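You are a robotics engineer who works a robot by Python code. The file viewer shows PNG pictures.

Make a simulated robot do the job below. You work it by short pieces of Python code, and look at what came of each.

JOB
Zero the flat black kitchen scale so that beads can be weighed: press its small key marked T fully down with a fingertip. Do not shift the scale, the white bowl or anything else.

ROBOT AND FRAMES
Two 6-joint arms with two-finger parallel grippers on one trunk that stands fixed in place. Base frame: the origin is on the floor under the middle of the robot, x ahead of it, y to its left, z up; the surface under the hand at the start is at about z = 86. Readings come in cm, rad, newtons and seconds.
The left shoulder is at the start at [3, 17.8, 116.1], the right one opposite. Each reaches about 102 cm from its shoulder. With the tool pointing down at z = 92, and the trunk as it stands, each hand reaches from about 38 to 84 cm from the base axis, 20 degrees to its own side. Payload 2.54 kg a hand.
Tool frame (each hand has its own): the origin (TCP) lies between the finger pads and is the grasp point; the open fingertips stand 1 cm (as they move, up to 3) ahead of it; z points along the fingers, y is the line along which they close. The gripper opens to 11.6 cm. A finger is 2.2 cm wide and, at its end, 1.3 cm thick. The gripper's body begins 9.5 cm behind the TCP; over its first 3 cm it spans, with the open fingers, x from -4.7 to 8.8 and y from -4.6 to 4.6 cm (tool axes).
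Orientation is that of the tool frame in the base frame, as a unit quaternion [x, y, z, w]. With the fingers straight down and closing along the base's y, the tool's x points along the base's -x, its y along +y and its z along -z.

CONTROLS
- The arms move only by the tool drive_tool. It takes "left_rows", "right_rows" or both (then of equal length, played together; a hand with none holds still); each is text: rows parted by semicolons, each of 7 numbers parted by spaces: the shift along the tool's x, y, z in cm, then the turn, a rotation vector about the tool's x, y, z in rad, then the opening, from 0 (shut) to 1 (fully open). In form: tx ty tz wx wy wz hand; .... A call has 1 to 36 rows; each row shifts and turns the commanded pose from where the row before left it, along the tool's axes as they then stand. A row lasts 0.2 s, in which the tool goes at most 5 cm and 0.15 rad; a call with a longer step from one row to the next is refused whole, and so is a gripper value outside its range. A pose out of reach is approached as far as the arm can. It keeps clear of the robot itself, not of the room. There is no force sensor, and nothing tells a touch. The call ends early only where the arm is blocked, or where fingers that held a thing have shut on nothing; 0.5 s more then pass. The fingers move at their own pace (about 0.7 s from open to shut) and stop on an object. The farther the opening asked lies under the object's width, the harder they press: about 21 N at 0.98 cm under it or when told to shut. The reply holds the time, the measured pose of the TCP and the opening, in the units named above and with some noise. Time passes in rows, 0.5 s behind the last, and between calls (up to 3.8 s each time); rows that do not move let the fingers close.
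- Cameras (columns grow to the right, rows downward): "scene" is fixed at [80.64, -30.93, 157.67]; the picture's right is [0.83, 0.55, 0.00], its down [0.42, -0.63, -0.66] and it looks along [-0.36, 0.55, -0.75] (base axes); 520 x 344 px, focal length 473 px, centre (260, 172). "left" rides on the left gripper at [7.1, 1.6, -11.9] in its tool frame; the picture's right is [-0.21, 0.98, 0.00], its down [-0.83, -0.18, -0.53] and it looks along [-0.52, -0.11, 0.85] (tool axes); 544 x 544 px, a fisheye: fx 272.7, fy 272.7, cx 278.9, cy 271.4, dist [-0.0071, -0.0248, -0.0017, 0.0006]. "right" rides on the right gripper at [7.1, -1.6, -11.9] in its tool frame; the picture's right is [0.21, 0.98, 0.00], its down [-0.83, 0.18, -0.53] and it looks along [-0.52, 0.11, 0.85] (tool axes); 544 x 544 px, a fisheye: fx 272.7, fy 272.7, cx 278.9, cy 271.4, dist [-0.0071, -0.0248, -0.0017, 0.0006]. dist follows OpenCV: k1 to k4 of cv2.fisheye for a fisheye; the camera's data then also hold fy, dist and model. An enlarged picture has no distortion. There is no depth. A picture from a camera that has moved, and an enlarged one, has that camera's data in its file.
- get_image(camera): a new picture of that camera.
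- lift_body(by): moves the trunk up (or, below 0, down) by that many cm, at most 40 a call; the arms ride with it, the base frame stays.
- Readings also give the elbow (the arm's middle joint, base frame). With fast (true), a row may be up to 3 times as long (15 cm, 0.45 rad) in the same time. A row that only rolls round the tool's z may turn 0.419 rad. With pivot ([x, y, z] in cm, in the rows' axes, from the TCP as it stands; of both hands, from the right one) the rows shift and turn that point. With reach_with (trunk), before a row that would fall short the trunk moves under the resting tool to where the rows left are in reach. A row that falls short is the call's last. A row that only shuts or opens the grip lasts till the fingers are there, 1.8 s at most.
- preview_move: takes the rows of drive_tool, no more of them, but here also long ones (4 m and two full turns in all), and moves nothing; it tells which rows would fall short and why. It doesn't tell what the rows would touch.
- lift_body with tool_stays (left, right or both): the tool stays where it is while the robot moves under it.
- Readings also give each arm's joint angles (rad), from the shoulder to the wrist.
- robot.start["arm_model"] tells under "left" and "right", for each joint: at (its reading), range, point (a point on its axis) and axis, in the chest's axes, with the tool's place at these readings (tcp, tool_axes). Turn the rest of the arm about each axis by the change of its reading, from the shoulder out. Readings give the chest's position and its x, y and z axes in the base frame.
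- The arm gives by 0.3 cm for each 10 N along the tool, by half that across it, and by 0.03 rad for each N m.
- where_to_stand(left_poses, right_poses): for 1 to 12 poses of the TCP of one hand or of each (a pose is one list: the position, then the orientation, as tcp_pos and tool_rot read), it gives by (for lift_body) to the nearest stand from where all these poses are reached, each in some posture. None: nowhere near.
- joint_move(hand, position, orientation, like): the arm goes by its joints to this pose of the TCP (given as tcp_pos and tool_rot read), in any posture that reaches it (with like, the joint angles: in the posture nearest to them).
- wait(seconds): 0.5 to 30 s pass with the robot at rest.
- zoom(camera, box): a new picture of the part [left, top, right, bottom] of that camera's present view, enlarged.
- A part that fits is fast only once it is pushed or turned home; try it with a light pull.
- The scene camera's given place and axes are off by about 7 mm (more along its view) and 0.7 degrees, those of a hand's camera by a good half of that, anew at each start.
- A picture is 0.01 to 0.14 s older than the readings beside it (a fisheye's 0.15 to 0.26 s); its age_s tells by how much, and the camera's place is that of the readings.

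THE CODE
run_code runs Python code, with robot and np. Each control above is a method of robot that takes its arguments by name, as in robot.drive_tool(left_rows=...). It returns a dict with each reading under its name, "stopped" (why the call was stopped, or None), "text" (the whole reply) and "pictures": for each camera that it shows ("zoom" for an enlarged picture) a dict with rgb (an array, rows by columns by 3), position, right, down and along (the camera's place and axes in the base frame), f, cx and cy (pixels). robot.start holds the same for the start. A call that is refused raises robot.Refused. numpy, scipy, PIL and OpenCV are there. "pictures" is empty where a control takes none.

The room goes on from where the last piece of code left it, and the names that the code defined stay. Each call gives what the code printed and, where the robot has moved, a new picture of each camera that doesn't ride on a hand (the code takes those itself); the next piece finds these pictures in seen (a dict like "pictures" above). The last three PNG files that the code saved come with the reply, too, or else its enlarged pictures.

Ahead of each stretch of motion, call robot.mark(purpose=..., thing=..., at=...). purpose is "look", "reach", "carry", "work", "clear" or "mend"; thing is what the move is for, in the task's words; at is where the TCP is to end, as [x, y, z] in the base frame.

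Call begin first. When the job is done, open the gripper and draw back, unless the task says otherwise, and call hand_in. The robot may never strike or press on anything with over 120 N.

Request:
begin()

```text
The code runs in /workdir/runs/start0.
time: 0.0
left_tcp_pos: [45.38, 25.12, 111.84]
left_tool_rot: [-0.001, 1.0, 0.0, -0.001]
left_width: 11.63
left_joint angles: [0.171, 0.098, 0.0, 2.035, 0.0, 1.569, -0.171]
left_elbow: [6.19, 18.33, 151.21]
right_tcp_pos: [55.74, -16.86, 107.73]
right_tool_rot: [0.0, 1.0, 0.0, -0.001]
right_width: 11.63
right_joint angles: [-0.016, 0.407, 0.0, 2.084, 0.0, 1.569, 0.016]
right_elbow: [17.24, -17.25, 148.58]
trunk travel left (down, up): [-20.8, 33.2]
chest position: [0.35, 0.05, 115.85]
chest axes: [[1.0, 0.0, -0.0026], [0.0, 1.0, -0.0002], [0.0026, 0.0002, 1.0]]
at 0 s; pictures: scene
```

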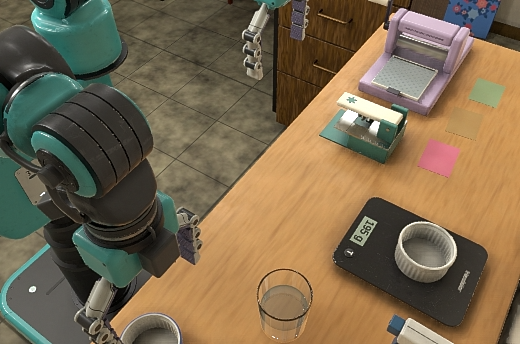

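```python
from PIL import Image
print(robot.start.keys())
print(robot.start['arm_model'])
z=robot.zoom(camera="scene", box=[320,190,500,330])
Image.fromarray(z['pictures']['zoom']['rgb']).save('z1.png')
z2=robot.zoom(camera="scene", box=[325,205,400,275])
Image.fromarray(z2['pictures']['zoom']['rgb']).save('z2.png')
print({k:v for k,v in z2['pictures']['zoom'].items() if k!='rgb'}, z2['pictures']['zoom']['rgb'].shape)
```

```text
dict_keys(['stopped', 'text', 'time', 'left_tcp_pos', 'left_tool_rot', 'left_width', 'left_joint angles', 'left_elbow', 'right_tcp_pos', 'right_tool_rot', 'right_width', 'right_joint angles', 'right_elbow', 'trunk travel left (down, up)', 'chest position', 'chest axes', 'pictures', 'arm_model'])
{'left': {'at': [0.17139, 0.09844, 0.0, 2.03523, 0.00017, 1.56905, -0.17139], 'range': [[-2.25147, 2.25147], [-0.90757, 1.46608], [0.0, 0.0], [0.48869, 2.9147], [-2.86234, 2.86234], [-2.00713, 2.00713], [-3.00197, 3.00197]], 'point': [[2.74, 17.79, -16.23], [2.7, 17.79, 0.14], [3.7, 17.97, 10.7], [6.03, 18.37, 35.34], [34.82, 23.36, 20.8], [44.67, 25.06, 20.82], [44.7, 25.06, 14.32]], 'axis': [[-0.0026, -0.0002, 1.0], [0.0, 0.0, 0.0], [0.0, 0.0, 0.0], [0.0, 0.0, 0.0], [-0.9854, -0.1706, -0.0026], [-0.1706, 0.9853, -0.0005], [-0.0043, -0.0003, 1.0]], 'slides': [False, False, False, False, False, False, False], 'tcp': [44.78, 25.07, -3.68], 'tool_axes': [[-1.0, 0.0, -0.0043], [0.0, 1.0, 0.0003], [0.0043, 0.0003, -1.0]]}, 'right': {'at': [-0.01606, 0.40736, 0.0, 2.08445, 0.0, 1.56905, 0.01606], 'range': [[-2.25147, 2.25147], [-0.90757, 1.46608], [0.0, 0.0], [0.48869, 2.9147], [-2.86234, 2.86234], [-2.00713, 2.00713], [-3.00197, 3.00197]], 'point': [[2.74, -17.83, -16.24], [2.7, -17.84, 0.14], [6.87, -17.77, 9.89], [16.62, -17.62, 32.64], [45.09, -17.16, 16.68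], [55.09, -17.0, 16.7], [55.11, -17.0, 10.2]], 'axis': [[0.0026, 0.0002, -1.0], [0.0, 0.0, 0.0], [0.0, 0.0, 0.0], [0.0, 0.0, 0.0], [0.9999, 0.0161, 0.0026], [-0.0161, 0.9999, 0.0001], [0.0043, 0.0002, -1.0]], 'slides': [False, False, False, False, False, False, False], 'tcp': [55.19, -16.99, -7.8], 'tool_axes': [[-1.0, -0.0001, -0.0043], [-0.0001, 1.0, 0.0002], [0.0043, 0.0002, -1.0]]}}
{'position': array([ 80.64, -30.93, 157.67]), 'right': array([0.8327, 0.5538, 0.    ]), 'down': array([ 0.4168, -0.6268, -0.6583]), 'along': array([-0.3645,  0.5482, -0.7527]), 'f': 2322.3, 'cx': -243.7, 'cy': -162.2, 'age_s': 0.053} (344, 520, 3)
at 0 s; pictures: z1.png, z2.png
```

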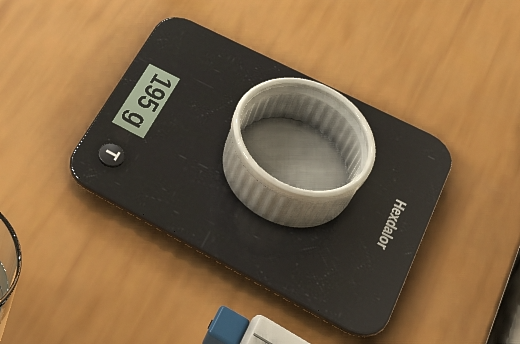

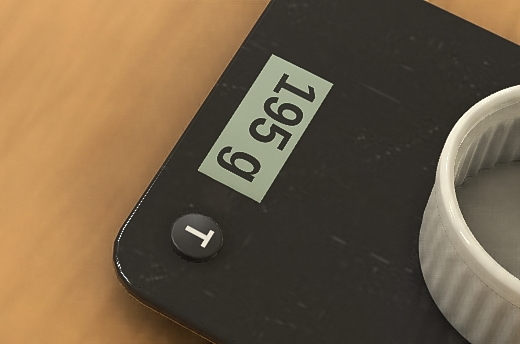

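```python
L0=robot.get_image(camera="left");R0=robot.get_image(camera="right")
Image.fromarray(L0['pictures']['left']['rgb']).save('l0.png')
Image.fromarray(R0['pictures']['right']['rgb']).save('r0.png')
print({k:v for k,v in L0['pictures']['left'].items() if k!='rgb'})
print({k:v for k,v in R0['pictures']['right'].items() if k!='rgb'})
print(L0['text'])
```

```text
{'position': array([ 38.31,  26.58, 123.8 ]), 'right': array([ 2.143e-01,  9.768e-01, -4.000e-04]), 'down': array([ 0.8257, -0.181 ,  0.5342]), 'along': array([ 0.5217, -0.1149, -0.8454]), 'f': 272.7, 'cx': 278.9, 'cy': 271.4, 'fy': 272.7, 'dist': array([-0.0071, -0.0248, -0.0017,  0.0006]), 'model': 'fisheye', 'age_s': 0.209}
{'position': array([ 48.82, -18.48, 119.6 ]), 'right': array([-0.2152,  0.9766, -0.0012]), 'down': array([0.8256, 0.1826, 0.5338]), 'along': array([ 0.5215,  0.1138, -0.8457]), 'f': 272.7, 'cx': 278.9, 'cy': 271.4, 'fy': 272.7, 'dist': array([-0.0071, -0.0248, -0.0017,  0.0006]), 'model': 'fisheye', 'age_s': 0.217}
taken
at 0 s; pictures: l0.png, r0.png
```

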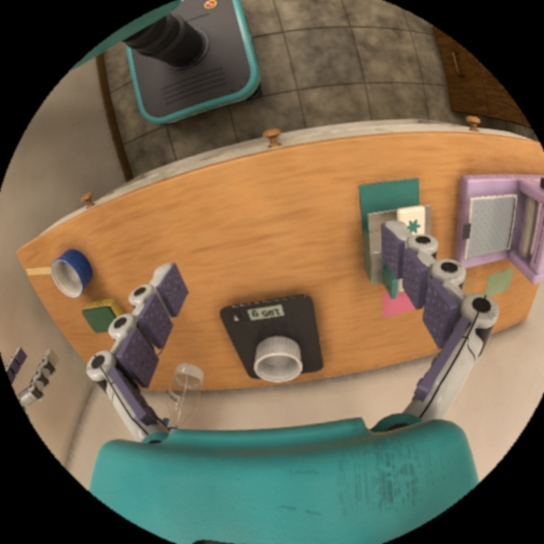

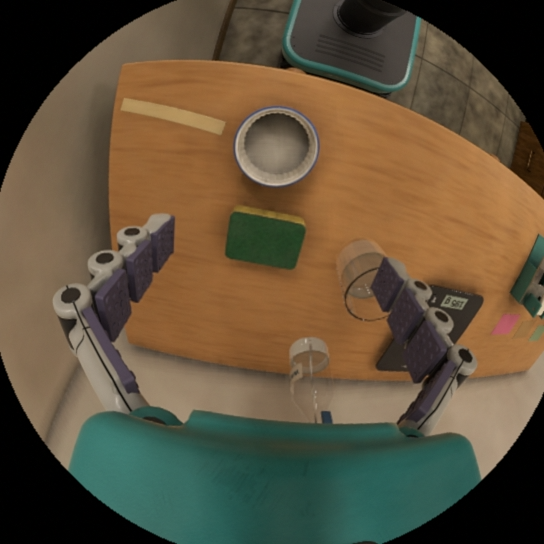

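```python
import cv2
def zz(cam,box,name):
    z=robot.zoom(camera=cam,box=box)['pictures']['zoom']
    Image.fromarray(z['rgb']).save(name)
    print(name,{k:v for k,v in z.items() if k!='rgb'}, z['rgb'].shape)
    return z
ZL=zz('left',[210,280,330,400],'zl.png')
ZR=zz('right',[390,265,500,375],'zr.png')
ZS=z2['pictures']['zoom']
ZS0=zz('scene',[200,0,360,110],'zs.png')
```

```text
zl.png {'position': array([ 38.31,  26.58, 123.8 ]), 'right': array([ 2.143e-01,  9.768e-01, -4.000e-04]), 'down': array([ 0.8257, -0.181 ,  0.5342]), 'along': array([ 0.5217, -0.1149, -0.8454]), 'f': 1103.6, 'cx': 313.4, 'cy': -35.3, 'age_s': 0.209} (544, 544, 3)
zr.png {'position': array([ 48.82, -18.48, 119.6 ]), 'right': array([-0.2152,  0.9766, -0.0012]), 'down': array([0.8256, 0.1826, 0.5338]), 'along': array([ 0.5215,  0.1138, -0.8457]), 'f': 724.8, 'cx': -313.6, 'cy': 82.2, 'age_s': 0.217} (544, 544, 3)
zs.png {'position': array([ 80.64, -30.93, 157.67]), 'right': array([0.8327, 0.5538, 0.    ]), 'down': array([ 0.4168, -0.6268, -0.6583]), 'along': array([-0.3645,  0.5482, -0.7527]), 'f': 1477.8, 'cx': 197.5, 'cy': 537.9, 'age_s': 0.053} (344, 520, 3)
at 0 s; pictures: zl.png, zr.png, zs.png
```

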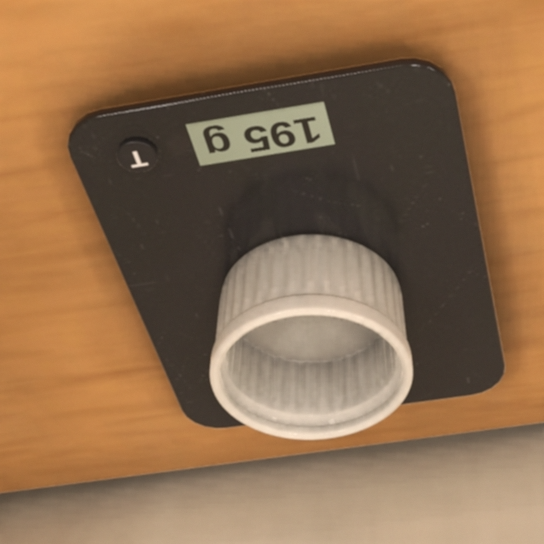

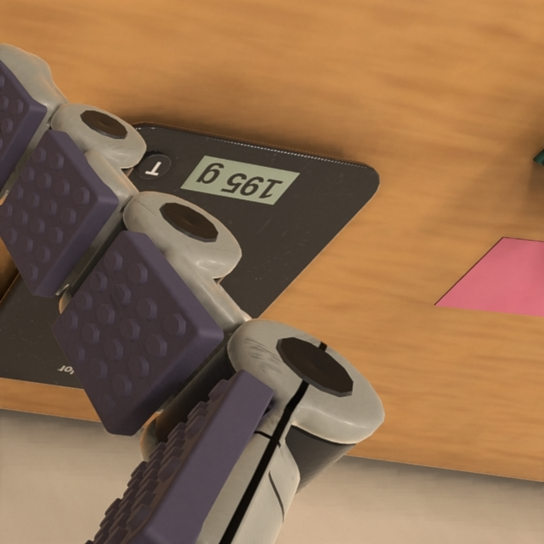

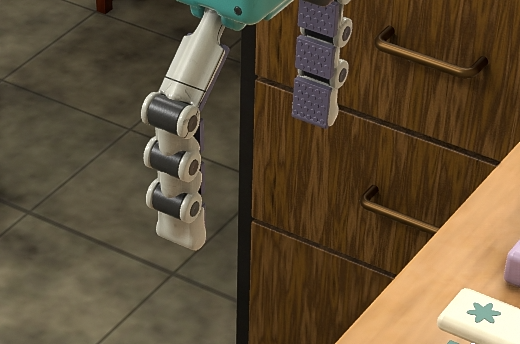

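```python
def ray(P,u,v):
    x=(u-P['cx'])/P['f']; y=(v-P['cy'])/P.get('fy',P['f'])
    if P.get('model')=='fisheye':
        p=cv2.fisheye.undistortPoints(np.array([[[x,y]]],float),np.eye(3),np.array(P['dist']))[0,0]; x,y=p
    d=P['right']*x+P['down']*y+P['along']
    return np.array(P['position'],float), d/np.linalg.norm(d)
def tri(rs):
    A=np.zeros((3,3));b=np.zeros(3)
    for o,d in rs:
        M=np.eye(3)-np.outer(d,d);A+=M;b+=M@o
    p=np.linalg.solve(A,b)
    return p,[round(float(np.linalg.norm(np.cross(p-o,d))),2) for o,d in rs]
def onz(P,u,v,z):
    o,d=ray(P,u,v);return o+d*(z-o[2])/d[2]
def proj(P,p):
    q=np.array(p)-P['position'];x,y,z=q@P['right'],q@P['down'],q@P['along']
    if P.get('model')=='fisheye':
        r=np.hypot(x,y);th=np.arctan2(r,z);k=P['dist'];td=th*(1+k[0]*th**2+k[1]*th**4+k[2]*th**6+k[3]*th**8)
        return np.array([P['cx']+P['f']*td*x/r,P['cy']+P['fy']*td*y/r])
    return np.array([P['cx']+P['f']*x/z,P['cy']+P['f']*y/z])
pts={'T':[(198,236),(138,156),(154,168)],
'd_near_right':[(197,170),(186,124),(204,156)],
'd_far_right':[(261,203),(200,166),(181,187)],
'd_near_left':[(273,54),(324,101),(300,173)],
'd_far_left':[(333,84),(335,144),(274,205)]}
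for k,(a,b,c) in pts.items():
    rs=[ray(ZS,*a),ray(ZL,*b),ray(ZR,*c)]
    print(k,tri(rs),tri(rs[:2]),tri(rs[1:]))
S0=robot.start['pictures']['scene']
print('bowl rim',tri([ray(S0,427,245),ray(ZL,311,368)]))
print('glass rim',tri([ray(S0,284,293),ray(R0['pictures']['right'],374,294)]))
```

```text
T (array([68.96632859, 12.70023823, 87.64525056]), [0.93, 0.7, 0.52]) (array([69.26884688, 12.54005216, 87.72143868]), [0.77, 0.77]) (array([68.15746599, 12.29598595, 88.13128612]), [0.03, 0.03])
d_near_right (array([67.7216404 , 15.17945396, 87.49956843]), [0.93, 0.66, 0.54]) (array([68.02910031, 15.0405163 , 87.61482432]), [0.75, 0.75]) (array([66.96736824, 14.73960779, 87.94296155]), [0.08, 0.08])
d_far_right (array([70.14300487, 15.18248306, 87.50031237]), [0.99, 0.71, 0.65]) (array([70.513025  , 14.99812783, 87.62600885]), [0.78, 0.78]) (array([69.23998578, 14.71699146, 88.03334041]), [0.13, 0.13])
d_near_left (array([67.74803946, 21.25546804, 87.48165442]), [0.99, 0.69, 0.64]) (array([68.11536671, 21.10632866, 87.58631524]), [0.77, 0.77]) (array([66.91354842, 20.6987227 , 87.97554236]), [0.12, 0.12])
d_far_left (array([70.16807966, 21.23612627, 87.5271508 ]), [0.98, 0.7, 0.65]) (array([70.54677142, 21.06714415, 87.60726766]), [0.76, 0.76]) (array([69.25899973, 20.68017996, 88.05960552]), [0.11, 0.11])
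bowl rim (array([79.7309026 , 18.02632726, 91.86246463]), [0.84, 0.84])
glass rim (array([65.68874074, -2.24623641, 93.43445425]), [0.29, 0.29])
at 0 s; pictures: none, as the robot has not moved
```

```python
from scipy.spatial.transform import Rotation as Rot
cur=robot.start
def rows_to(cur,target,n,hand,smooth=True):
    p=np.array(cur['left_tcp_pos']);R=Rot.from_quat(cur['left_tool_rot']).as_matrix()
    d=R.T@(np.array(target)-p)
    t=np.linspace(0,1,n+1); s=(1-np.cos(np.pi*t))/2 if smooth else t
    hs=hand if hasattr(hand,'__len__') else [hand]*n
    return "; ".join("%.3f %.3f %.3f 0 0 0 %.3f"%(*(d*(s[i+1]-s[i])),hs[i]) for i in range(n))
tg=[68.3,12.4,96.5]
rows=rows_to(cur,tg,11,[0.85,0.7,0.55,0.4,0.25,0.1,0,0,0,0,0])
print(rows)
pv=robot.preview_move(left_rows=rows);print(pv['text'])
```

```text
-0.464 -0.259 0.310 0 0 0 0.850; -1.355 -0.755 0.904 0 0 0 0.700; -2.137 -1.190 1.425 0 0 0 0.550; -2.745 -1.528 1.831 0 0 0 0.400; -3.130 -1.743 2.088 0 0 0 0.250; -3.263 -1.817 2.177 0 0 0 0.100; -3.130 -1.743 2.088 0 0 0 0.000; -2.745 -1.528 1.831 0 0 0 0.000; -2.137 -1.190 1.425 0 0 0 0.000; -1.355 -0.755 0.904 0 0 0 0.000; -0.464 -0.259 0.310 0 0 0 0.000
every row is in reach
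at 0 s; pictures: scene
```

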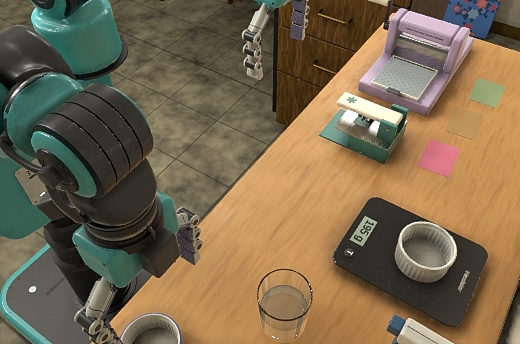

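```python
robot.mark(purpose="reach",thing="the scale's key marked T",at=tg)
cur=robot.drive_tool(left_rows=rows);print(cur['text'])
L1r=robot.get_image(camera="left");L1=L1r['pictures']['left']
Image.fromarray(L1['rgb']).save('l1.png')
print({k:v for k,v in L1.items() if k!='rgb'})
c=proj(L1,[68.3,12.4,88]);print(c)
ZL1=zz('left',[int(c[0]-75),int(c[1]-50),int(c[0]+75),int(c[1]+100)],'zl1.png')
ZS1=zz('scene',[290,170,440,270],'zs1.png')
```

```text
time: 3.6
left_tcp_pos: [68.16, 12.43, 96.77]
left_tool_rot: [0.0, 1.0, 0.001, 0.001]
left_width: 0.0
left_joint angles: [-0.084, 0.873, 0.0, 2.122, -0.002, 1.564, 0.084]
left_elbow: [30.0, 15.39, 138.74]
right_tcp_pos: [55.73, -16.86, 107.71]
right_tool_rot: [0.0, 1.0, 0.0, -0.001]
right_width: 11.63
right_joint angles: [-0.017, 0.405, 0.0, 2.084, 0.0, 1.569, 0.017]
right_elbow: [16.74, -17.85, 148.4]
left joints allow a turn about the tool's z of: [2.967, -2.793]
trunk travel left (down, up): [-20.8, 33.2]
chest position: [0.47, -0.07, 115.99]
chest axes: [[1.0, 0.0, -0.0035], [0.0, 1.0, 0.0001], [0.0035, -0.0001, 1.0]]
{'position': array([ 61.09,  14.  , 108.71]), 'right': array([0.2133, 0.977 , 0.0031]), 'down': array([ 0.824 , -0.1816,  0.5366]), 'along': array([ 0.5249, -0.1119, -0.8438]), 'f': 272.7, 'cx': 278.9, 'cy': 271.4, 'fy': 272.7, 'dist': array([-0.0071, -0.0248, -0.0017,  0.0006]), 'model': 'fisheye', 'age_s': 0.206}
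[277.78101727 210.37543662]
zl1.png {'position': array([ 61.09,  14.  , 108.71]), 'right': array([0.2133, 0.977 , 0.0031]), 'down': array([ 0.824 , -0.1816,  0.5366]), 'along': array([ 0.5249, -0.1119, -0.8438]), 'f': 904.1, 'cx': 279.0, 'cy': 407.8, 'age_s': 0.206} (544, 544, 3)
zs1.png {'position': array([ 80.64, -30.93, 157.67]), 'right': array([0.8327, 0.5538, 0.    ]), 'down': array([ 0.4168, -0.6268, -0.6583]), 'along': array([-0.3645,  0.5482, -0.7527]), 'f': 1625.6, 'cx': -101.2, 'cy': 6.9, 'age_s': 0.051} (344, 520, 3)
at 4 s; pictures: scene, l1.png, zl1.png, zs1.png
```

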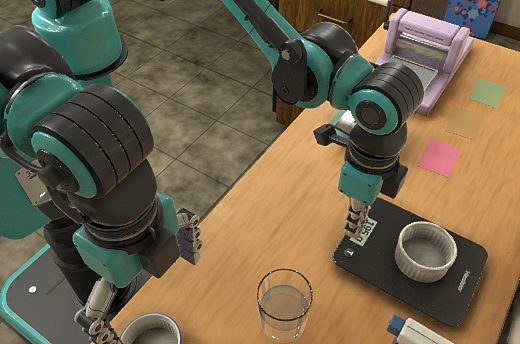

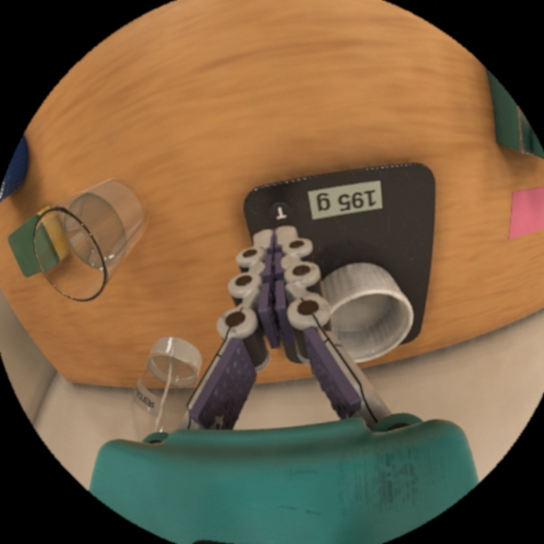

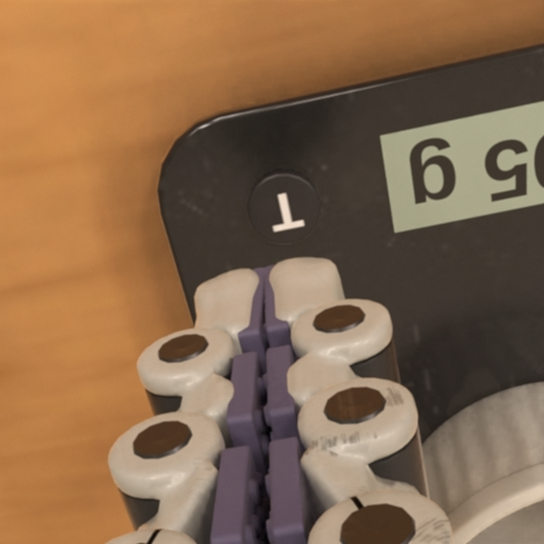

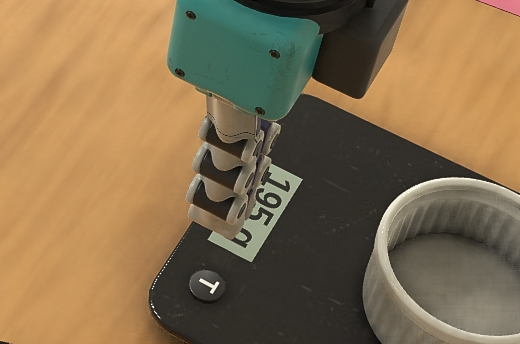

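```python
ZL2=zz('left',[235,175,325,265],'zl2.png')
ZL3=zz('left',[260,140,400,280],'zl3.png')
ZS2=zz('scene',[312,208,400,266],'zs2.png')
Image.fromarray(ZS2['rgb']).resize((1040,688),Image.LANCZOS).save('zs2.png')
Image.fromarray(ZL2['rgb']).resize((1088,1088),Image.LANCZOS).save('zl2.png')
print(tri([ray(ZL,138,157),ray(ZL1,285,211)]))
print(tri([ray(ZL,186,124),ray(ZL1,380,135)]))
print(tri([ray(ZL,200,166),ray(ZL1,394,233)]))
print(L1r['text'])
```

```text
zl2.png {'position': array([ 61.09,  14.  , 108.71]), 'right': array([0.2133, 0.977 , 0.0031]), 'down': array([ 0.824 , -0.1816,  0.5366]), 'along': array([ 0.5249, -0.1119, -0.8438]), 'f': 1554.4, 'cx': 264.9, 'cy': 580.1, 'age_s': 0.206} (544, 544, 3)
zl3.png {'position': array([ 61.09,  14.  , 108.71]), 'right': array([0.2133, 0.977 , 0.0031]), 'down': array([ 0.824 , -0.1816,  0.5366]), 'along': array([ 0.5249, -0.1119, -0.8438]), 'f': 899.0, 'cx': 69.2, 'cy': 513.5, 'age_s': 0.206} (544, 544, 3)
zs2.png {'position': array([ 80.64, -30.93, 157.67]), 'right': array([0.8327, 0.5538, 0.    ]), 'down': array([ 0.4168, -0.6268, -0.6583]), 'along': array([-0.3645,  0.5482, -0.7527]), 'f': 2792.4, 'cx': -307.3, 'cy': -212.1, 'age_s': 0.051} (344, 520, 3)
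(array([68.3999785 , 12.4251683 , 88.12388799]), [0.2, 0.2])
(array([67.12440591, 14.91304324, 88.06077301]), [0.2, 0.2])
(array([69.45738272, 14.88052641, 88.17564716]), [0.2, 0.2])
taken
at 4 s; pictures: zl3.png, zs2.png, zl2.png
```

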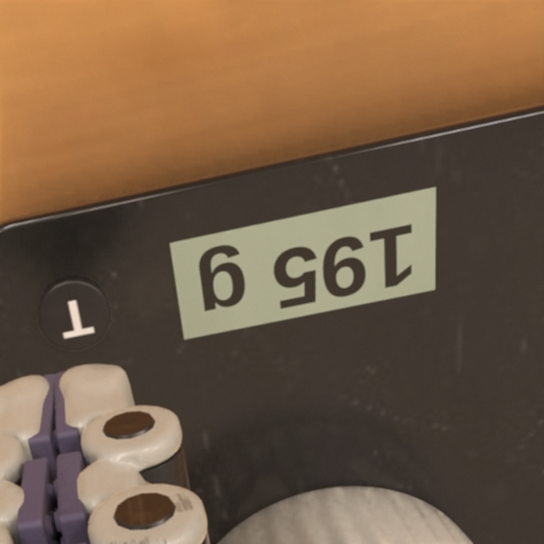

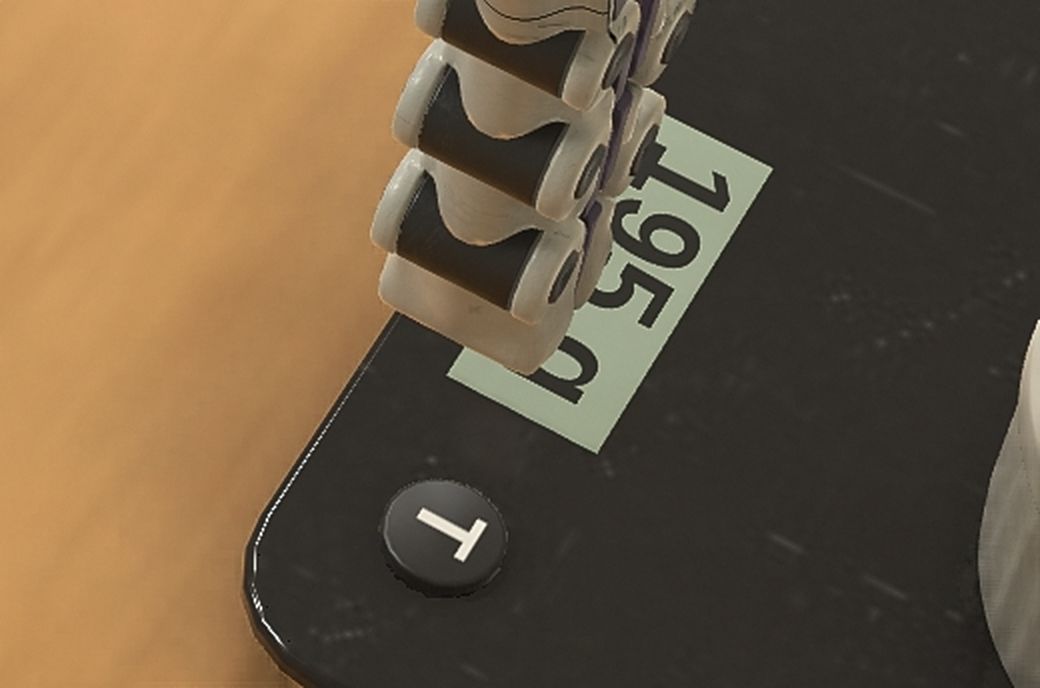

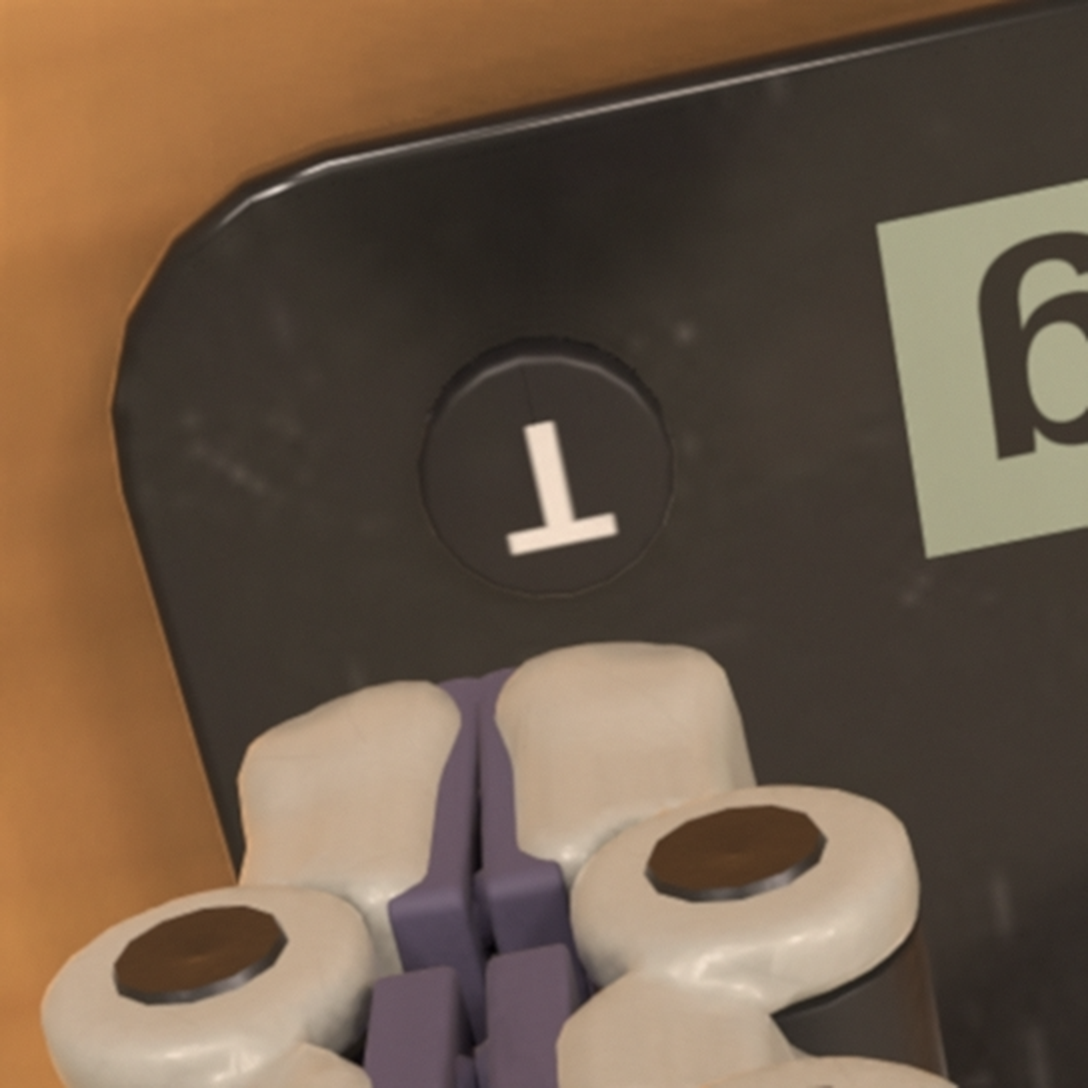

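```python
from scipy.optimize import least_squares
def adj(P,e):
    Q=dict(P);B=np.array([P['right'],P['down'],P['along']]).T
    Q['position']=np.array(P['position'])+B@e[:3]
    B2=B@Rot.from_rotvec(e[3:]).as_matrix()
    Q['right'],Q['down'],Q['along']=B2.T
    return Q
h=lambda u,v:((u+.5)/2-.5,(v+.5)/2-.5)
# world points: T foot, T bar centre, display corners
obs=[('Tc','s',ZS2,h(444,533)),('Tc','l',ZL2,h(548,474)),('Tc','l',ZL,(138,155.5)),('Tc','r',ZR,(154,166)),
('a','s',ZS2,h(447,376)),('a','l',ZL2,h(877,225)),('a','l',ZL,(186,124)),('a','r',ZR,(204,156)),
('b','s',ZS2,h(597,453)),('b','l',ZL2,h(927,558)),('b','l',ZL,(200,166)),('b','r',ZR,(181,187)),
('c','s',ZS,(273,54)),('c','l',ZL3,(436,187)),('c','l',ZL,(324,101)),('c','r',ZR,(300,173)),
('d','s',ZS2,h(773,168)),('d','l',ZL3,(435,290)),('d','l',ZL,(335,144)),('d','r',ZR,(274,205))]
names=['Tc','a','b','c','d']
p1=np.array(cur['left_tcp_pos']);R1=Rot.from_quat(cur['left_tool_rot']).as_matrix()
# finger pins: (sx,sy,i)
fobs=[((1,-1,0),'l',ZL2,h(201,954),p1,R1),((1,1,0),'l',ZL2,h(736,850),p1,R1),((1,-1,1),'l',ZL1,(162,439),p1,R1),((1,1,1),'l',ZL1,(354,404),p1,R1),
((-1,-1,0),'s',ZS2,h(566,276),p1,R1),((-1,-1,1),'s',ZS2,h(592,172),p1,R1),((-1,1,0),'s',ZS2,h(646,152),p1,R1),((-1,1,1),'s',ZS2,h(677,42),p1,R1)]
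def unpack(x):
    E={'s':x[0:6],'l':x[6:12],'r':x[12:18]};W={n:x[18+3*i:21+3*i] for i,n in enumerate(names)};F=x[33:38]
    return E,W,F
def res(x):
    E,W,F=unpack(x);r=[]
    for k,s,a in (('s',.6,.7),('l',.3,.4),('r',.3,.4)):
        r+=list(E[k][:3]/s)+list(E[k][3:]/np.radians(a))
    for n,c,P,uv in obs:
        dist=np.linalg.norm(W[n]-P['position'])
        r+=list((proj(adj(P,E[c]),W[n])-uv)*dist/P['f']/(0.04 if c!='r' else .1))
    for (sx,sy,i),c,P,uv,pp,RR in fobs:
        w=pp+RR@np.array([sx*F[0],sy*F[1+i],F[3+i]])
        r+=list((proj(adj(P,E[c]),w)-uv)*np.linalg.norm(w-P['position'])/P['f']/0.05)
    zs=np.array([W[n][2] for n in 'abcd']);r+=list((zs-zs.mean())/0.03)
    return np.array(r)
x0=np.r_[np.zeros(18),68.4,12.4,88.1,67.1,14.9,88,69.5,14.9,88,67.1,20.9,88,69.5,20.9,88,1.3,1.4,1.4,-.5,-3]
so=least_squares(res,x0);E,W,F=unpack(so.x)
np.set_printoptions(precision=3,suppress=True)
print(so.cost,E,W,F);print(so.fun)
sd=np.sqrt(np.diag(np.linalg.inv(so.jac.T@so.jac)));print(sd[18:21],sd[33:])
def tool_plane(P,uv,ax,val,pp=p1,RR=R1):
    o,d=ray(P,*uv);o=RR.T@(o-pp);d=RR.T@d
    return o+d*(val-o[ax])/d[ax]
for uv in [(478,675),(610,642),(410,682),(715,660),(250,750)]:
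    print(uv,tool_plane(adj(ZL2,E['l']),h(*uv),0,1.05))
for uv in [(385,305),(455,342),(525,375)]:
    print(uv,tool_plane(adj(ZS2,E['s']),h(*uv),1,-1.25))
```

```text
6.001515559488518 {'s': array([-0.114, -0.164,  0.66 ,  0.001, -0.015, -0.002]), 'l': array([-0.192, -0.131, -0.06 , -0.002,  0.01 , -0.008]), 'r': array([ 0.032,  0.135, -0.066, -0.003,  0.001,  0.003])} {'Tc': array([68.375, 12.603, 88.052]), 'a': array([67.17 , 15.062, 87.971]), 'b': array([69.56 , 15.069, 87.983]), 'c': array([67.141, 21.054, 87.983]), 'd': array([69.536, 21.06 , 87.994])} [ 1.296  1.159  1.209 -0.332 -2.688]
[-0.189 -0.274  1.101  0.049 -1.193 -0.18  -0.638 -0.438 -0.201 -0.35
  1.501 -1.145  0.108  0.451 -0.221 -0.37   0.135  0.375  0.394 -0.113
  0.185 -0.196 -0.426 -0.022 -0.155 -0.162  0.311 -0.289 -0.191  0.042
 -0.364  0.277  0.617 -0.257 -0.2   -0.212 -0.294  0.211  0.292 -0.368
 -0.284  0.694 -0.351  0.339 -0.094 -0.091  0.413  0.279  0.236  0.152
 -0.107  0.232 -0.153 -0.092  0.564 -0.051 -0.387 -0.297 -0.307 -0.294
  0.065  0.051  0.02  -0.048  0.258  0.259  0.087 -0.237  0.018  0.004
 -0.055  0.09  -0.121  0.174 -0.394  0.005  0.     0.388]
[0.057 0.057 0.306] [0.063 0.029 0.03  0.277 0.269]
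(478, 675) [ 1.05  -0.022  2.568]
(610, 642) [1.05  0.657 2.661]
(410, 682) [ 1.05  -0.374  2.644]
(715, 660) [1.05  1.167 2.196]
(250, 750) [ 1.05  -1.176  2.187]
(385, 305) [ 0.929 -1.25   2.09 ]
(455, 342) [-0.112 -1.25   2.1  ]
(525, 375) [-1.129 -1.25   2.026]
at 4 s; pictures: none, as the robot has not moved
```

```python
tg=[68.38,12.6,91.7]
robot.mark(purpose="reach",thing="the scale's key marked T",at=tg)
prev=cur
cur=robot.drive_tool(left_rows=rows_to(cur,tg,5,0));print(cur['text'])
ZL4=zz('left',[225,185,335,295],'zl4.png')
ZS4=zz('scene',[312,215,400,273],'zs4.png')
Image.fromarray(ZS4['rgb']).resize((1040,688),Image.LANCZOS).save('zs4.png')
Image.fromarray(ZL4['rgb']).resize((1088,1088),Image.LANCZOS).save('zl4.png')
for n in names: print(n,proj(adj(ZL4,E['l']),W[n])*2+.5,proj(adj(ZS4,E['s']),W[n])*2+.5)
```

```text
time: 5.2
left_tcp_pos: [68.3, 12.56, 91.73]
left_tool_rot: [0.0, 1.0, 0.001, 0.001]
left_width: 0.0
left_joint angles: [-0.082, 0.963, 0.0, 2.218, -0.002, 1.564, 0.082]
left_elbow: [31.59, 15.51, 136.2]
right_tcp_pos: [55.73, -16.86, 107.71]
right_tool_rot: [0.0, 1.0, 0.0, -0.001]
right_width: 11.63
right_joint angles: [-0.017, 0.405, 0.0, 2.084, 0.0, 1.569, 0.017]
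right_elbow: [16.74, -17.85, 148.4]
left joints allow a turn about the tool's z of: [2.967, -2.793]
trunk travel left (down, up): [-20.8, 33.2]
chest position: [0.48, -0.07, 115.99]
chest axes: [[1.0, 0.0, -0.0036], [0.0, 1.0, 0.0002], [0.0036, -0.0002, 1.0]]
zl4.png {'position': array([ 61.16,  14.03, 103.51]), 'right': array([0.215, 0.977, 0.003]), 'down': array([ 0.824, -0.183,  0.536]), 'along': array([ 0.524, -0.113, -0.844]), 'f': 1283.2, 'cx': 266.1, 'cy': 429.2, 'age_s': 0.201} (544, 544, 3)
zs4.png {'position': array([ 80.64, -30.93, 157.67]), 'right': array([0.833, 0.554, 0.   ]), 'down': array([ 0.417, -0.627, -0.658]), 'along': array([-0.364,  0.548, -0.753]), 'f': 2792.4, 'cx': -307.3, 'cy': -253.5, 'age_s': 0.045} (344, 520, 3)
Tc [553.325 558.215] [445.059 449.897]
a [896.495 311.232] [447.822 292.436]
b [942.499 640.404] [596.47  369.638]
c [1876.912  113.566] [627.6    14.291]
d [1851.341  470.787] [772.726  85.792]
at 5 s; pictures: scene, zs4.png, zl4.png
```

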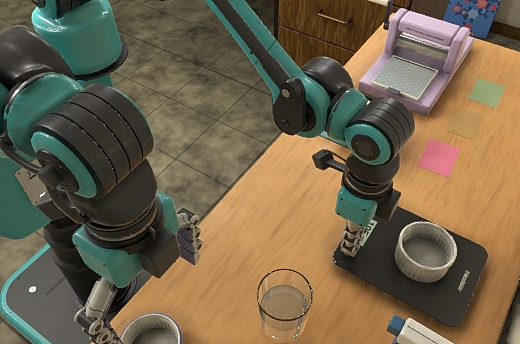

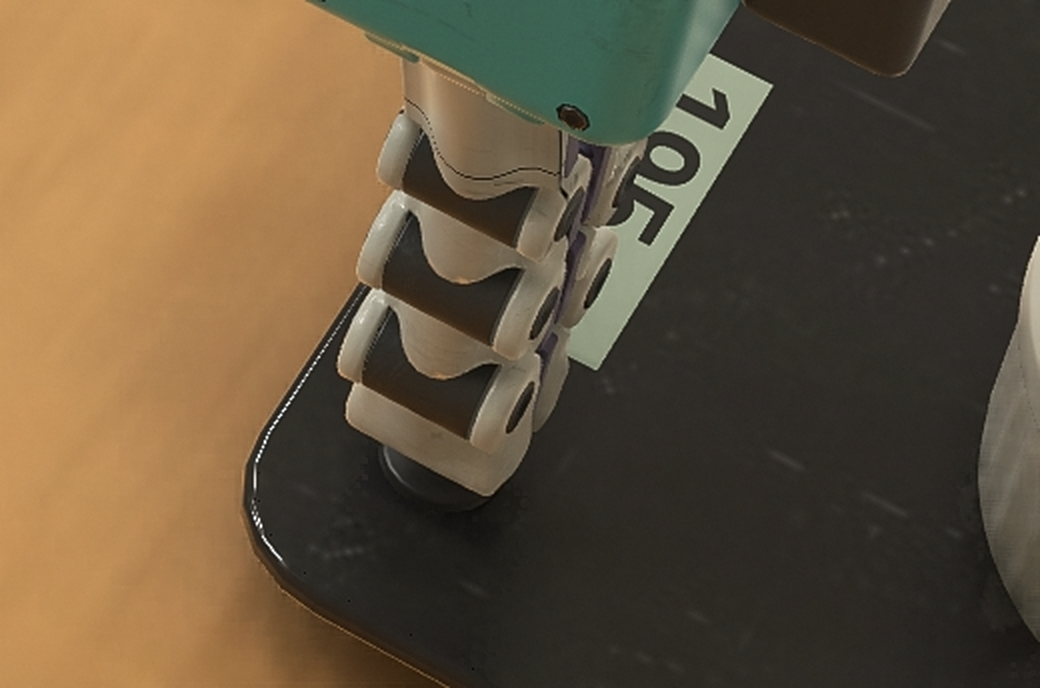

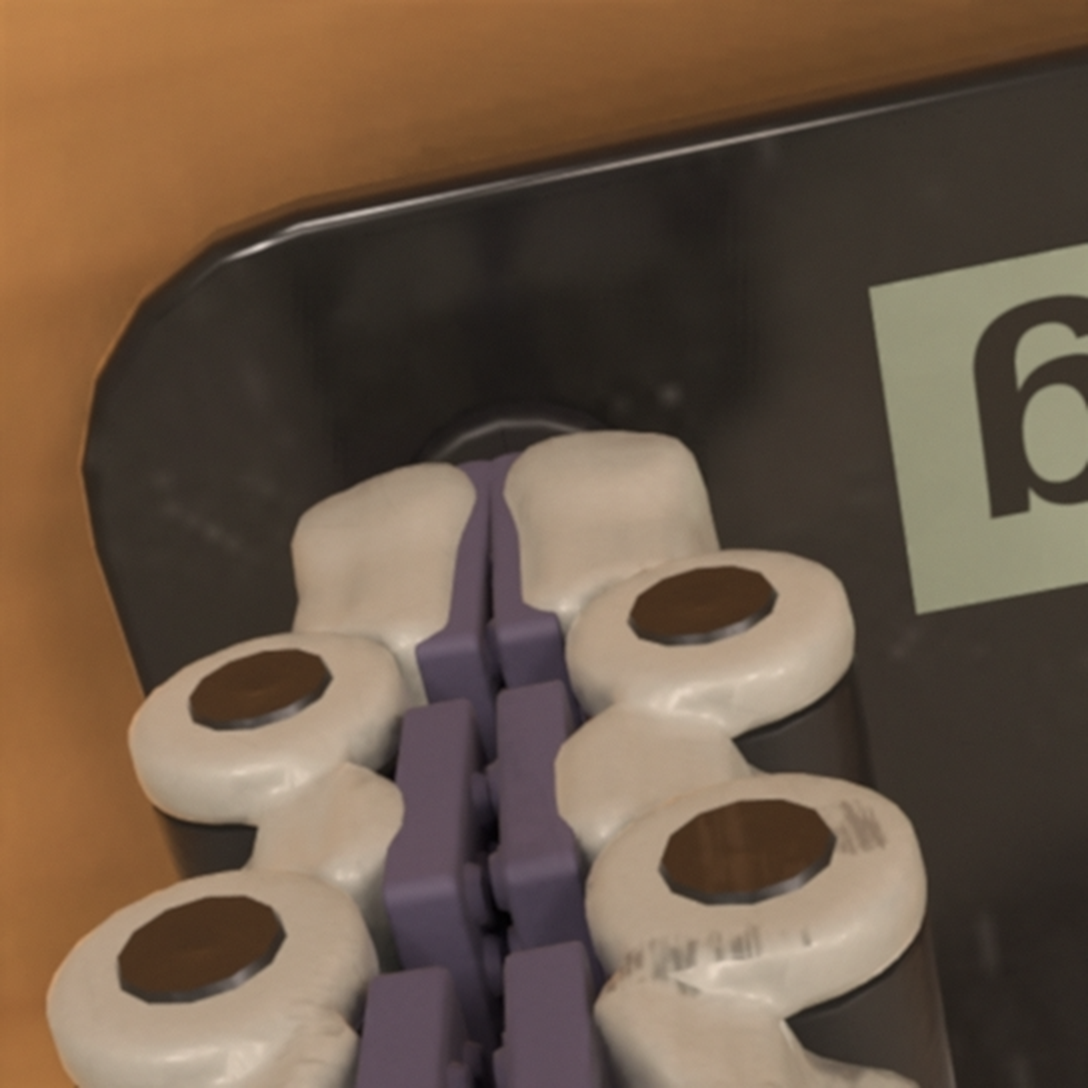

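```python
def tool_from_cam(P):
    B=np.array([P['right'],P['down'],P['along']]).T
    Bt=Rot.from_quat(robot.start['left_tool_rot']).as_matrix().T@np.array([ZL['right'],ZL['down'],ZL['along']]).T
    R=B@Bt.T
    return np.array(P['position'])-R@np.array([7.1,1.55,-11.9]),R
print(tool_from_cam(ZL)[0],tool_from_cam(ZL1)[0],tool_from_cam(ZL4)[0])
p2=np.array(cur['left_tcp_pos']);R2=Rot.from_quat(cur['left_tool_rot']).as_matrix()
obs2=obs+[('a','l',ZL4,h(869,288)),('b','l',ZL4,h(917,613))]
pa,Ra=tool_from_cam(ZL1);pb,Rb=tool_from_cam(ZL4)
fobs2=[(a,b,c,d,pa,Ra,1) for a,b,c,d,_,_ in fobs]+[((-1,-1,0),'s',ZS4,h(520,408),pb,Rb,2),((-1,-1,1),'s',ZS4,h(544,311),pb,Rb,2),((-1,1,0),'s',ZS4,h(597,283),pb,Rb,2),((-1,1,1),'s',ZS4,h(627,181),pb,Rb,2),
((1,-1,0),'l',ZL4,h(260,688),pb,Rb,2),((1,1,0),'l',ZL4,h(702,603),pb,Rb,2),((1,-1,1),'l',ZL4,h(201,947),pb,Rb,2),((1,1,1),'l',ZL4,h(748,849),pb,Rb,2)]
def res2(x):
    E,W,F=unpack(x);r=[];D=x[38:].reshape(3,3)
    r+=list(D.ravel()/0.1)
    def sh(P,c):
        Q=adj(P,E[c])
        if c=='l':
            i=0 if P['position'][2]>120 else 1 if P['position'][2]>106 else 2
            Q['position']=Q['position']+D[i]
        return Q
    for k,s,a in (('s',.6,.7),('l',.25,.4),('r',.25,.4)):
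        r+=list(E[k][:3]/s)+list(E[k][3:]/np.radians(a))
    for n,c,P,uv in obs2:
        r+=list((proj(sh(P,c),W[n])-uv)*np.linalg.norm(W[n]-P['position'])/P['f']/(0.025 if c!='r' else .1))
    for (sx,sy,i),c,P,uv,pp,RR,j in fobs2:
        w=pp+D[j]+RR@np.array([sx*F[0],sy*F[1+i],F[3+i]])
        r+=list((proj(sh(P,c),w)-uv)*np.linalg.norm(w-P['position'])/P['f']/0.03)
    zs=np.array([W[n][2] for n in 'abcd']);r+=list((zs-zs.mean())/0.03)
    return np.array(r)
so2=least_squares(res2,np.r_[so.x,np.zeros(9)]);E,W,F=unpack(so2.x);D=so2.x[38:].reshape(3,3)
print(so2.cost,E,W,F,D)
print('key in tool',Rb.T@(W['Tc']-pb-D[2]),'display',Rb.T@(W['a']-pb-D[2]))
for uv in [(490,460),(600,431),(430,464)]:
    print(tool_plane(adj(ZL4,E['l']),h(*uv),0,1.05,pb,Rb))
```

```text
[ 45.389  25.043 111.885] [68.214 12.505 96.816] [68.278 12.524 91.615]
11.313790583702138 {'s': array([-0.555,  0.054,  1.013,  0.001, -0.01 , -0.006]), 'l': array([ 0.   , -0.012, -0.113,  0.003,  0.004, -0.009]), 'r': array([-0.01 ,  0.066, -0.039, -0.002,  0.   ,  0.002])} {'Tc': array([68.341, 12.552, 87.928]), 'a': array([67.138, 15.021, 87.828]), 'b': array([69.523, 15.024, 87.848]), 'c': array([67.113, 21.038, 87.84 ]), 'd': array([69.505, 21.033, 87.859])} [ 1.181  1.181  1.233 -0.103 -2.506] [[ 0.011  0.089  0.05 ]
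 [-0.043 -0.097 -0.083]
 [ 0.047  0.002  0.046]]
key in tool [-0.01   0.016  3.734] display [1.188 2.487 3.838]
[ 1.05  -0.019  2.611]
[1.05  0.67  2.725]
[ 1.05  -0.401  2.731]
at 5 s; pictures: none, as the robot has not moved
```

```python
robot.mark(purpose="work",thing="the scale's key marked T",at=[68.32,12.55,90.2])
cur=robot.drive_tool(left_rows="0 0 0.4 0 0 0 0; 0 0 0.4 0 0 0 0; 0 0 0.3 0 0 0 0; 0 0 0.25 0 0 0 0; 0 0 0.15 0 0 0 0");print(cur['text'],cur['stopped'])
ZL5=zz('left',[225,170,425,370],'zl5.png')
ZL5b=zz('left',[225,185,335,295],'zl5b.png')
ZS5=zz('scene',[312,215,400,273],'zs5.png')
Image.fromarray(ZS5['rgb']).resize((1040,688),Image.LANCZOS).save('zs5.png')
Image.fromarray(ZL5b['rgb']).resize((1088,1088),Image.LANCZOS).save('zl5b.png')
```

```text
time: 6.5
left_tcp_pos: [68.29, 12.62, 90.56]
left_tool_rot: [0.0, 1.0, 0.001, 0.002]
left_width: 0.0
left_joint angles: [-0.082, 0.986, 0.0, 2.239, -0.002, 1.562, 0.082]
left_elbow: [32.45, 15.32, 135.3]
right_tcp_pos: [55.7, -16.88, 107.72]
right_tool_rot: [0.0, 1.0, 0.0, -0.001]
right_width: 11.63
right_joint angles: [-0.017, 0.405, 0.0, 2.086, 0.0, 1.569, 0.017]
right_elbow: [16.74, -17.85, 148.4]
left joints allow a turn about the tool's z of: [2.967, -2.793]
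trunk travel left (down, up): [-20.8, 33.2]
chest position: [0.44, -0.08, 116.0]
chest axes: [[1.0, 0.0, -0.0031], [0.0, 1.0, 0.0003], [0.0031, -0.0003, 1.0]] None
zl5.png {'position': array([ 61.17,  14.01, 102.33]), 'right': array([0.214, 0.977, 0.003]), 'down': array([ 0.824, -0.181,  0.538]), 'along': array([ 0.526, -0.113, -0.843]), 'f': 628.0, 'cx': 138.8, 'cy': 276.0, 'age_s': 0.213} (544, 544, 3)
zl5b.png {'position': array([ 61.17,  14.01, 102.33]), 'right': array([0.214, 0.977, 0.003]), 'down': array([ 0.824, -0.181,  0.538]), 'along': array([ 0.526, -0.113, -0.843]), 'f': 1283.2, 'cx': 266.1, 'cy': 429.2, 'age_s': 0.213} (544, 544, 3)
zs5.png {'position': array([ 80.64, -30.93, 157.67]), 'right': array([0.833, 0.554, 0.   ]), 'down': array([ 0.417, -0.627, -0.658]), 'along': array([-0.364,  0.548, -0.753]), 'f': 2792.4, 'cx': -307.3, 'cy': -253.5, 'age_s': 0.024} (344, 520, 3)
at 6 s; pictures: scene, zl5.png, zs5.png, zl5b.png
```

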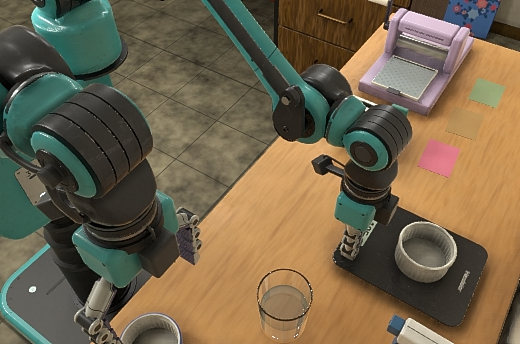

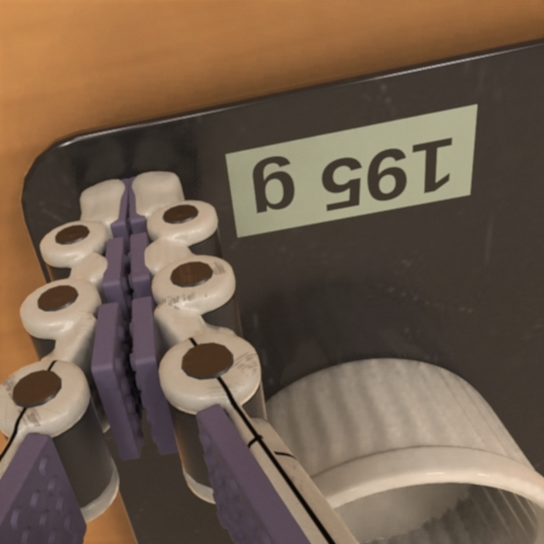

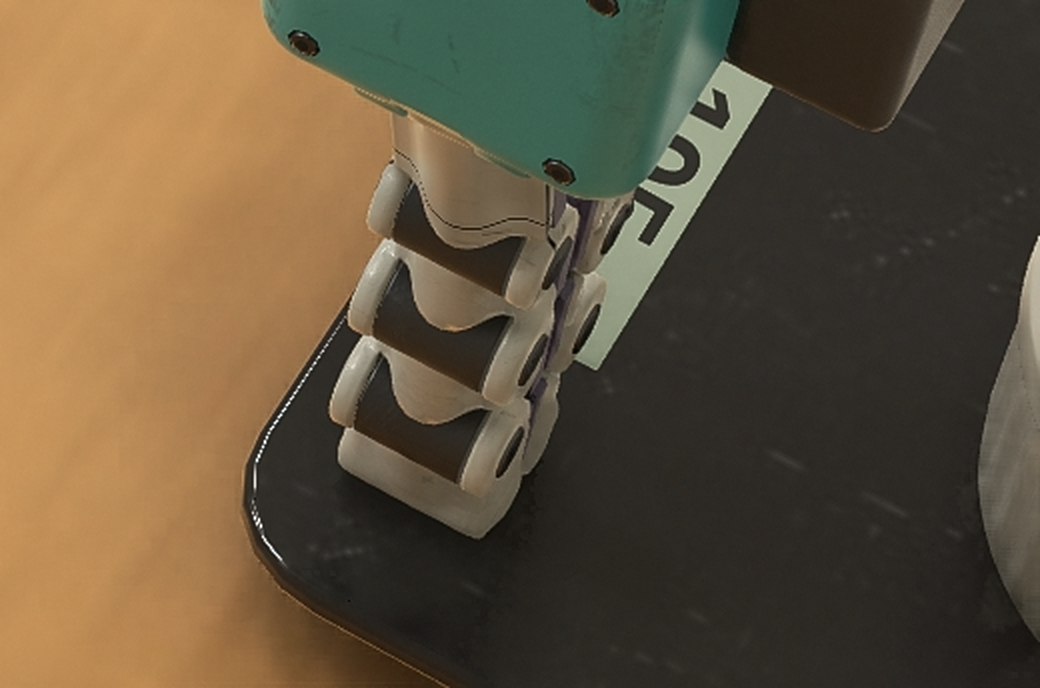

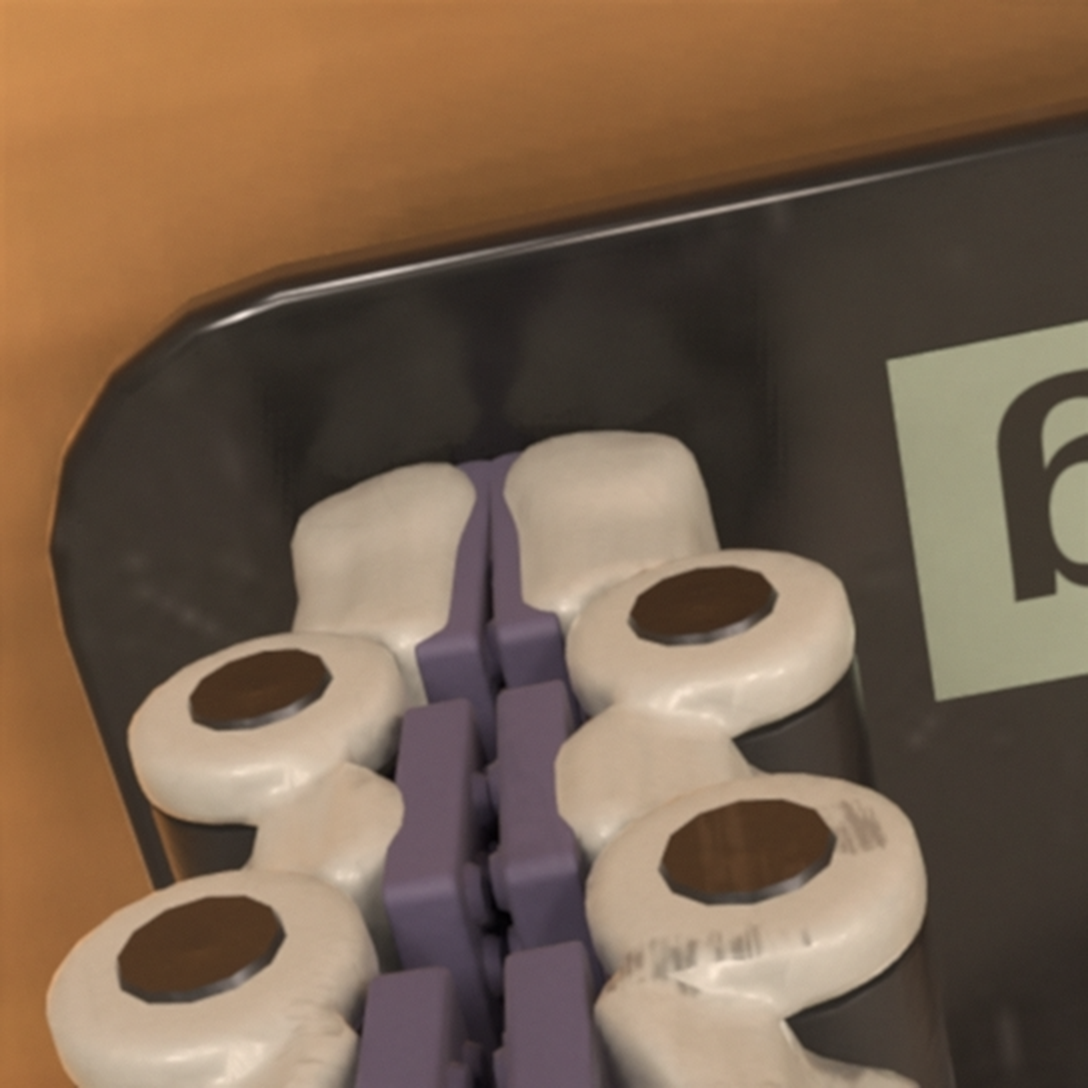

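```python
ZL6=zz('left',[225,170,425,370],'zl6.png')
print(tool_from_cam(ZL5)[0],tool_from_cam(ZL6)[0])
```

```text
zl6.png {'position': array([ 61.17,  14.01, 102.33]), 'right': array([0.214, 0.977, 0.003]), 'down': array([ 0.824, -0.181,  0.538]), 'along': array([ 0.526, -0.113, -0.843]), 'f': 628.0, 'cx': 138.8, 'cy': 276.0, 'age_s': 0.213} (544, 544, 3)
[68.304 12.505 90.443] [68.304 12.505 90.443]
at 6 s; pictures: zl6.png
```

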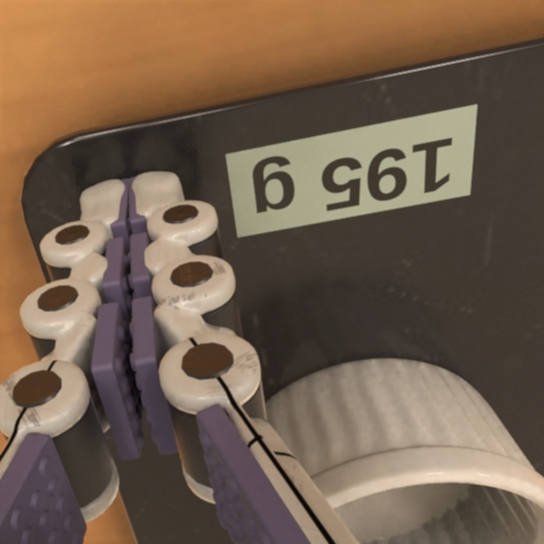

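```python
robot.mark(purpose="work",thing="the scale's key marked T",at=[68.3,12.58,90.3])
cur=robot.drive_tool(left_rows="0 0 0.15 0 0 0 0; 0 0 0.15 0 0 0 0");print(cur['text'],cur['stopped'])
ZL7=zz('left',[225,170,425,370],'zl7.png')
ZS7=zz('scene',[312,215,400,273],'zs7.png')
Image.fromarray(ZS7['rgb']).resize((1040,688),Image.LANCZOS).save('zs7.png')
print(tool_from_cam(ZL7)[0])
```

```text
time: 7.0
left_tcp_pos: [68.28, 12.62, 90.54]
left_tool_rot: [-0.001, 1.0, 0.001, 0.003]
left_width: 0.0
left_joint angles: [-0.082, 0.986, 0.0, 2.239, -0.002, 1.562, 0.082]
left_elbow: [32.45, 15.32, 135.3]
right_tcp_pos: [55.66, -17.06, 107.69]
right_tool_rot: [0.0, 1.0, 0.0, -0.001]
right_width: 11.63
right_joint angles: [-0.017, 0.405, 0.0, 2.086, 0.0, 1.569, 0.017]
right_elbow: [17.03, -17.58, 148.7]
left joints allow a turn about the tool's z of: [2.967, -2.793]
trunk travel left (down, up): [-20.8, 33.2]
chest position: [0.28, -0.09, 115.87]
chest axes: [[1.0, 0.0, -0.0027], [0.0, 1.0, 0.0004], [0.0027, -0.0004, 1.0]] None
zl7.png {'position': array([ 61.15,  14.01, 102.31]), 'right': array([0.214, 0.977, 0.003]), 'down': array([ 0.823, -0.182,  0.539]), 'along': array([ 0.527, -0.113, -0.843]), 'f': 628.0, 'cx': 138.8, 'cy': 276.0, 'age_s': 0.211} (544, 544, 3)
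zs7.png {'position': array([ 80.64, -30.93, 157.67]), 'right': array([0.833, 0.554, 0.   ]), 'down': array([ 0.417, -0.627, -0.658]), 'along': array([-0.364,  0.548, -0.753]), 'f': 2792.4, 'cx': -307.3, 'cy': -253.5, 'age_s': 0.023} (344, 520, 3)
[68.304 12.506 90.434]
at 7 s; pictures: scene, zl7.png, zs7.png
```

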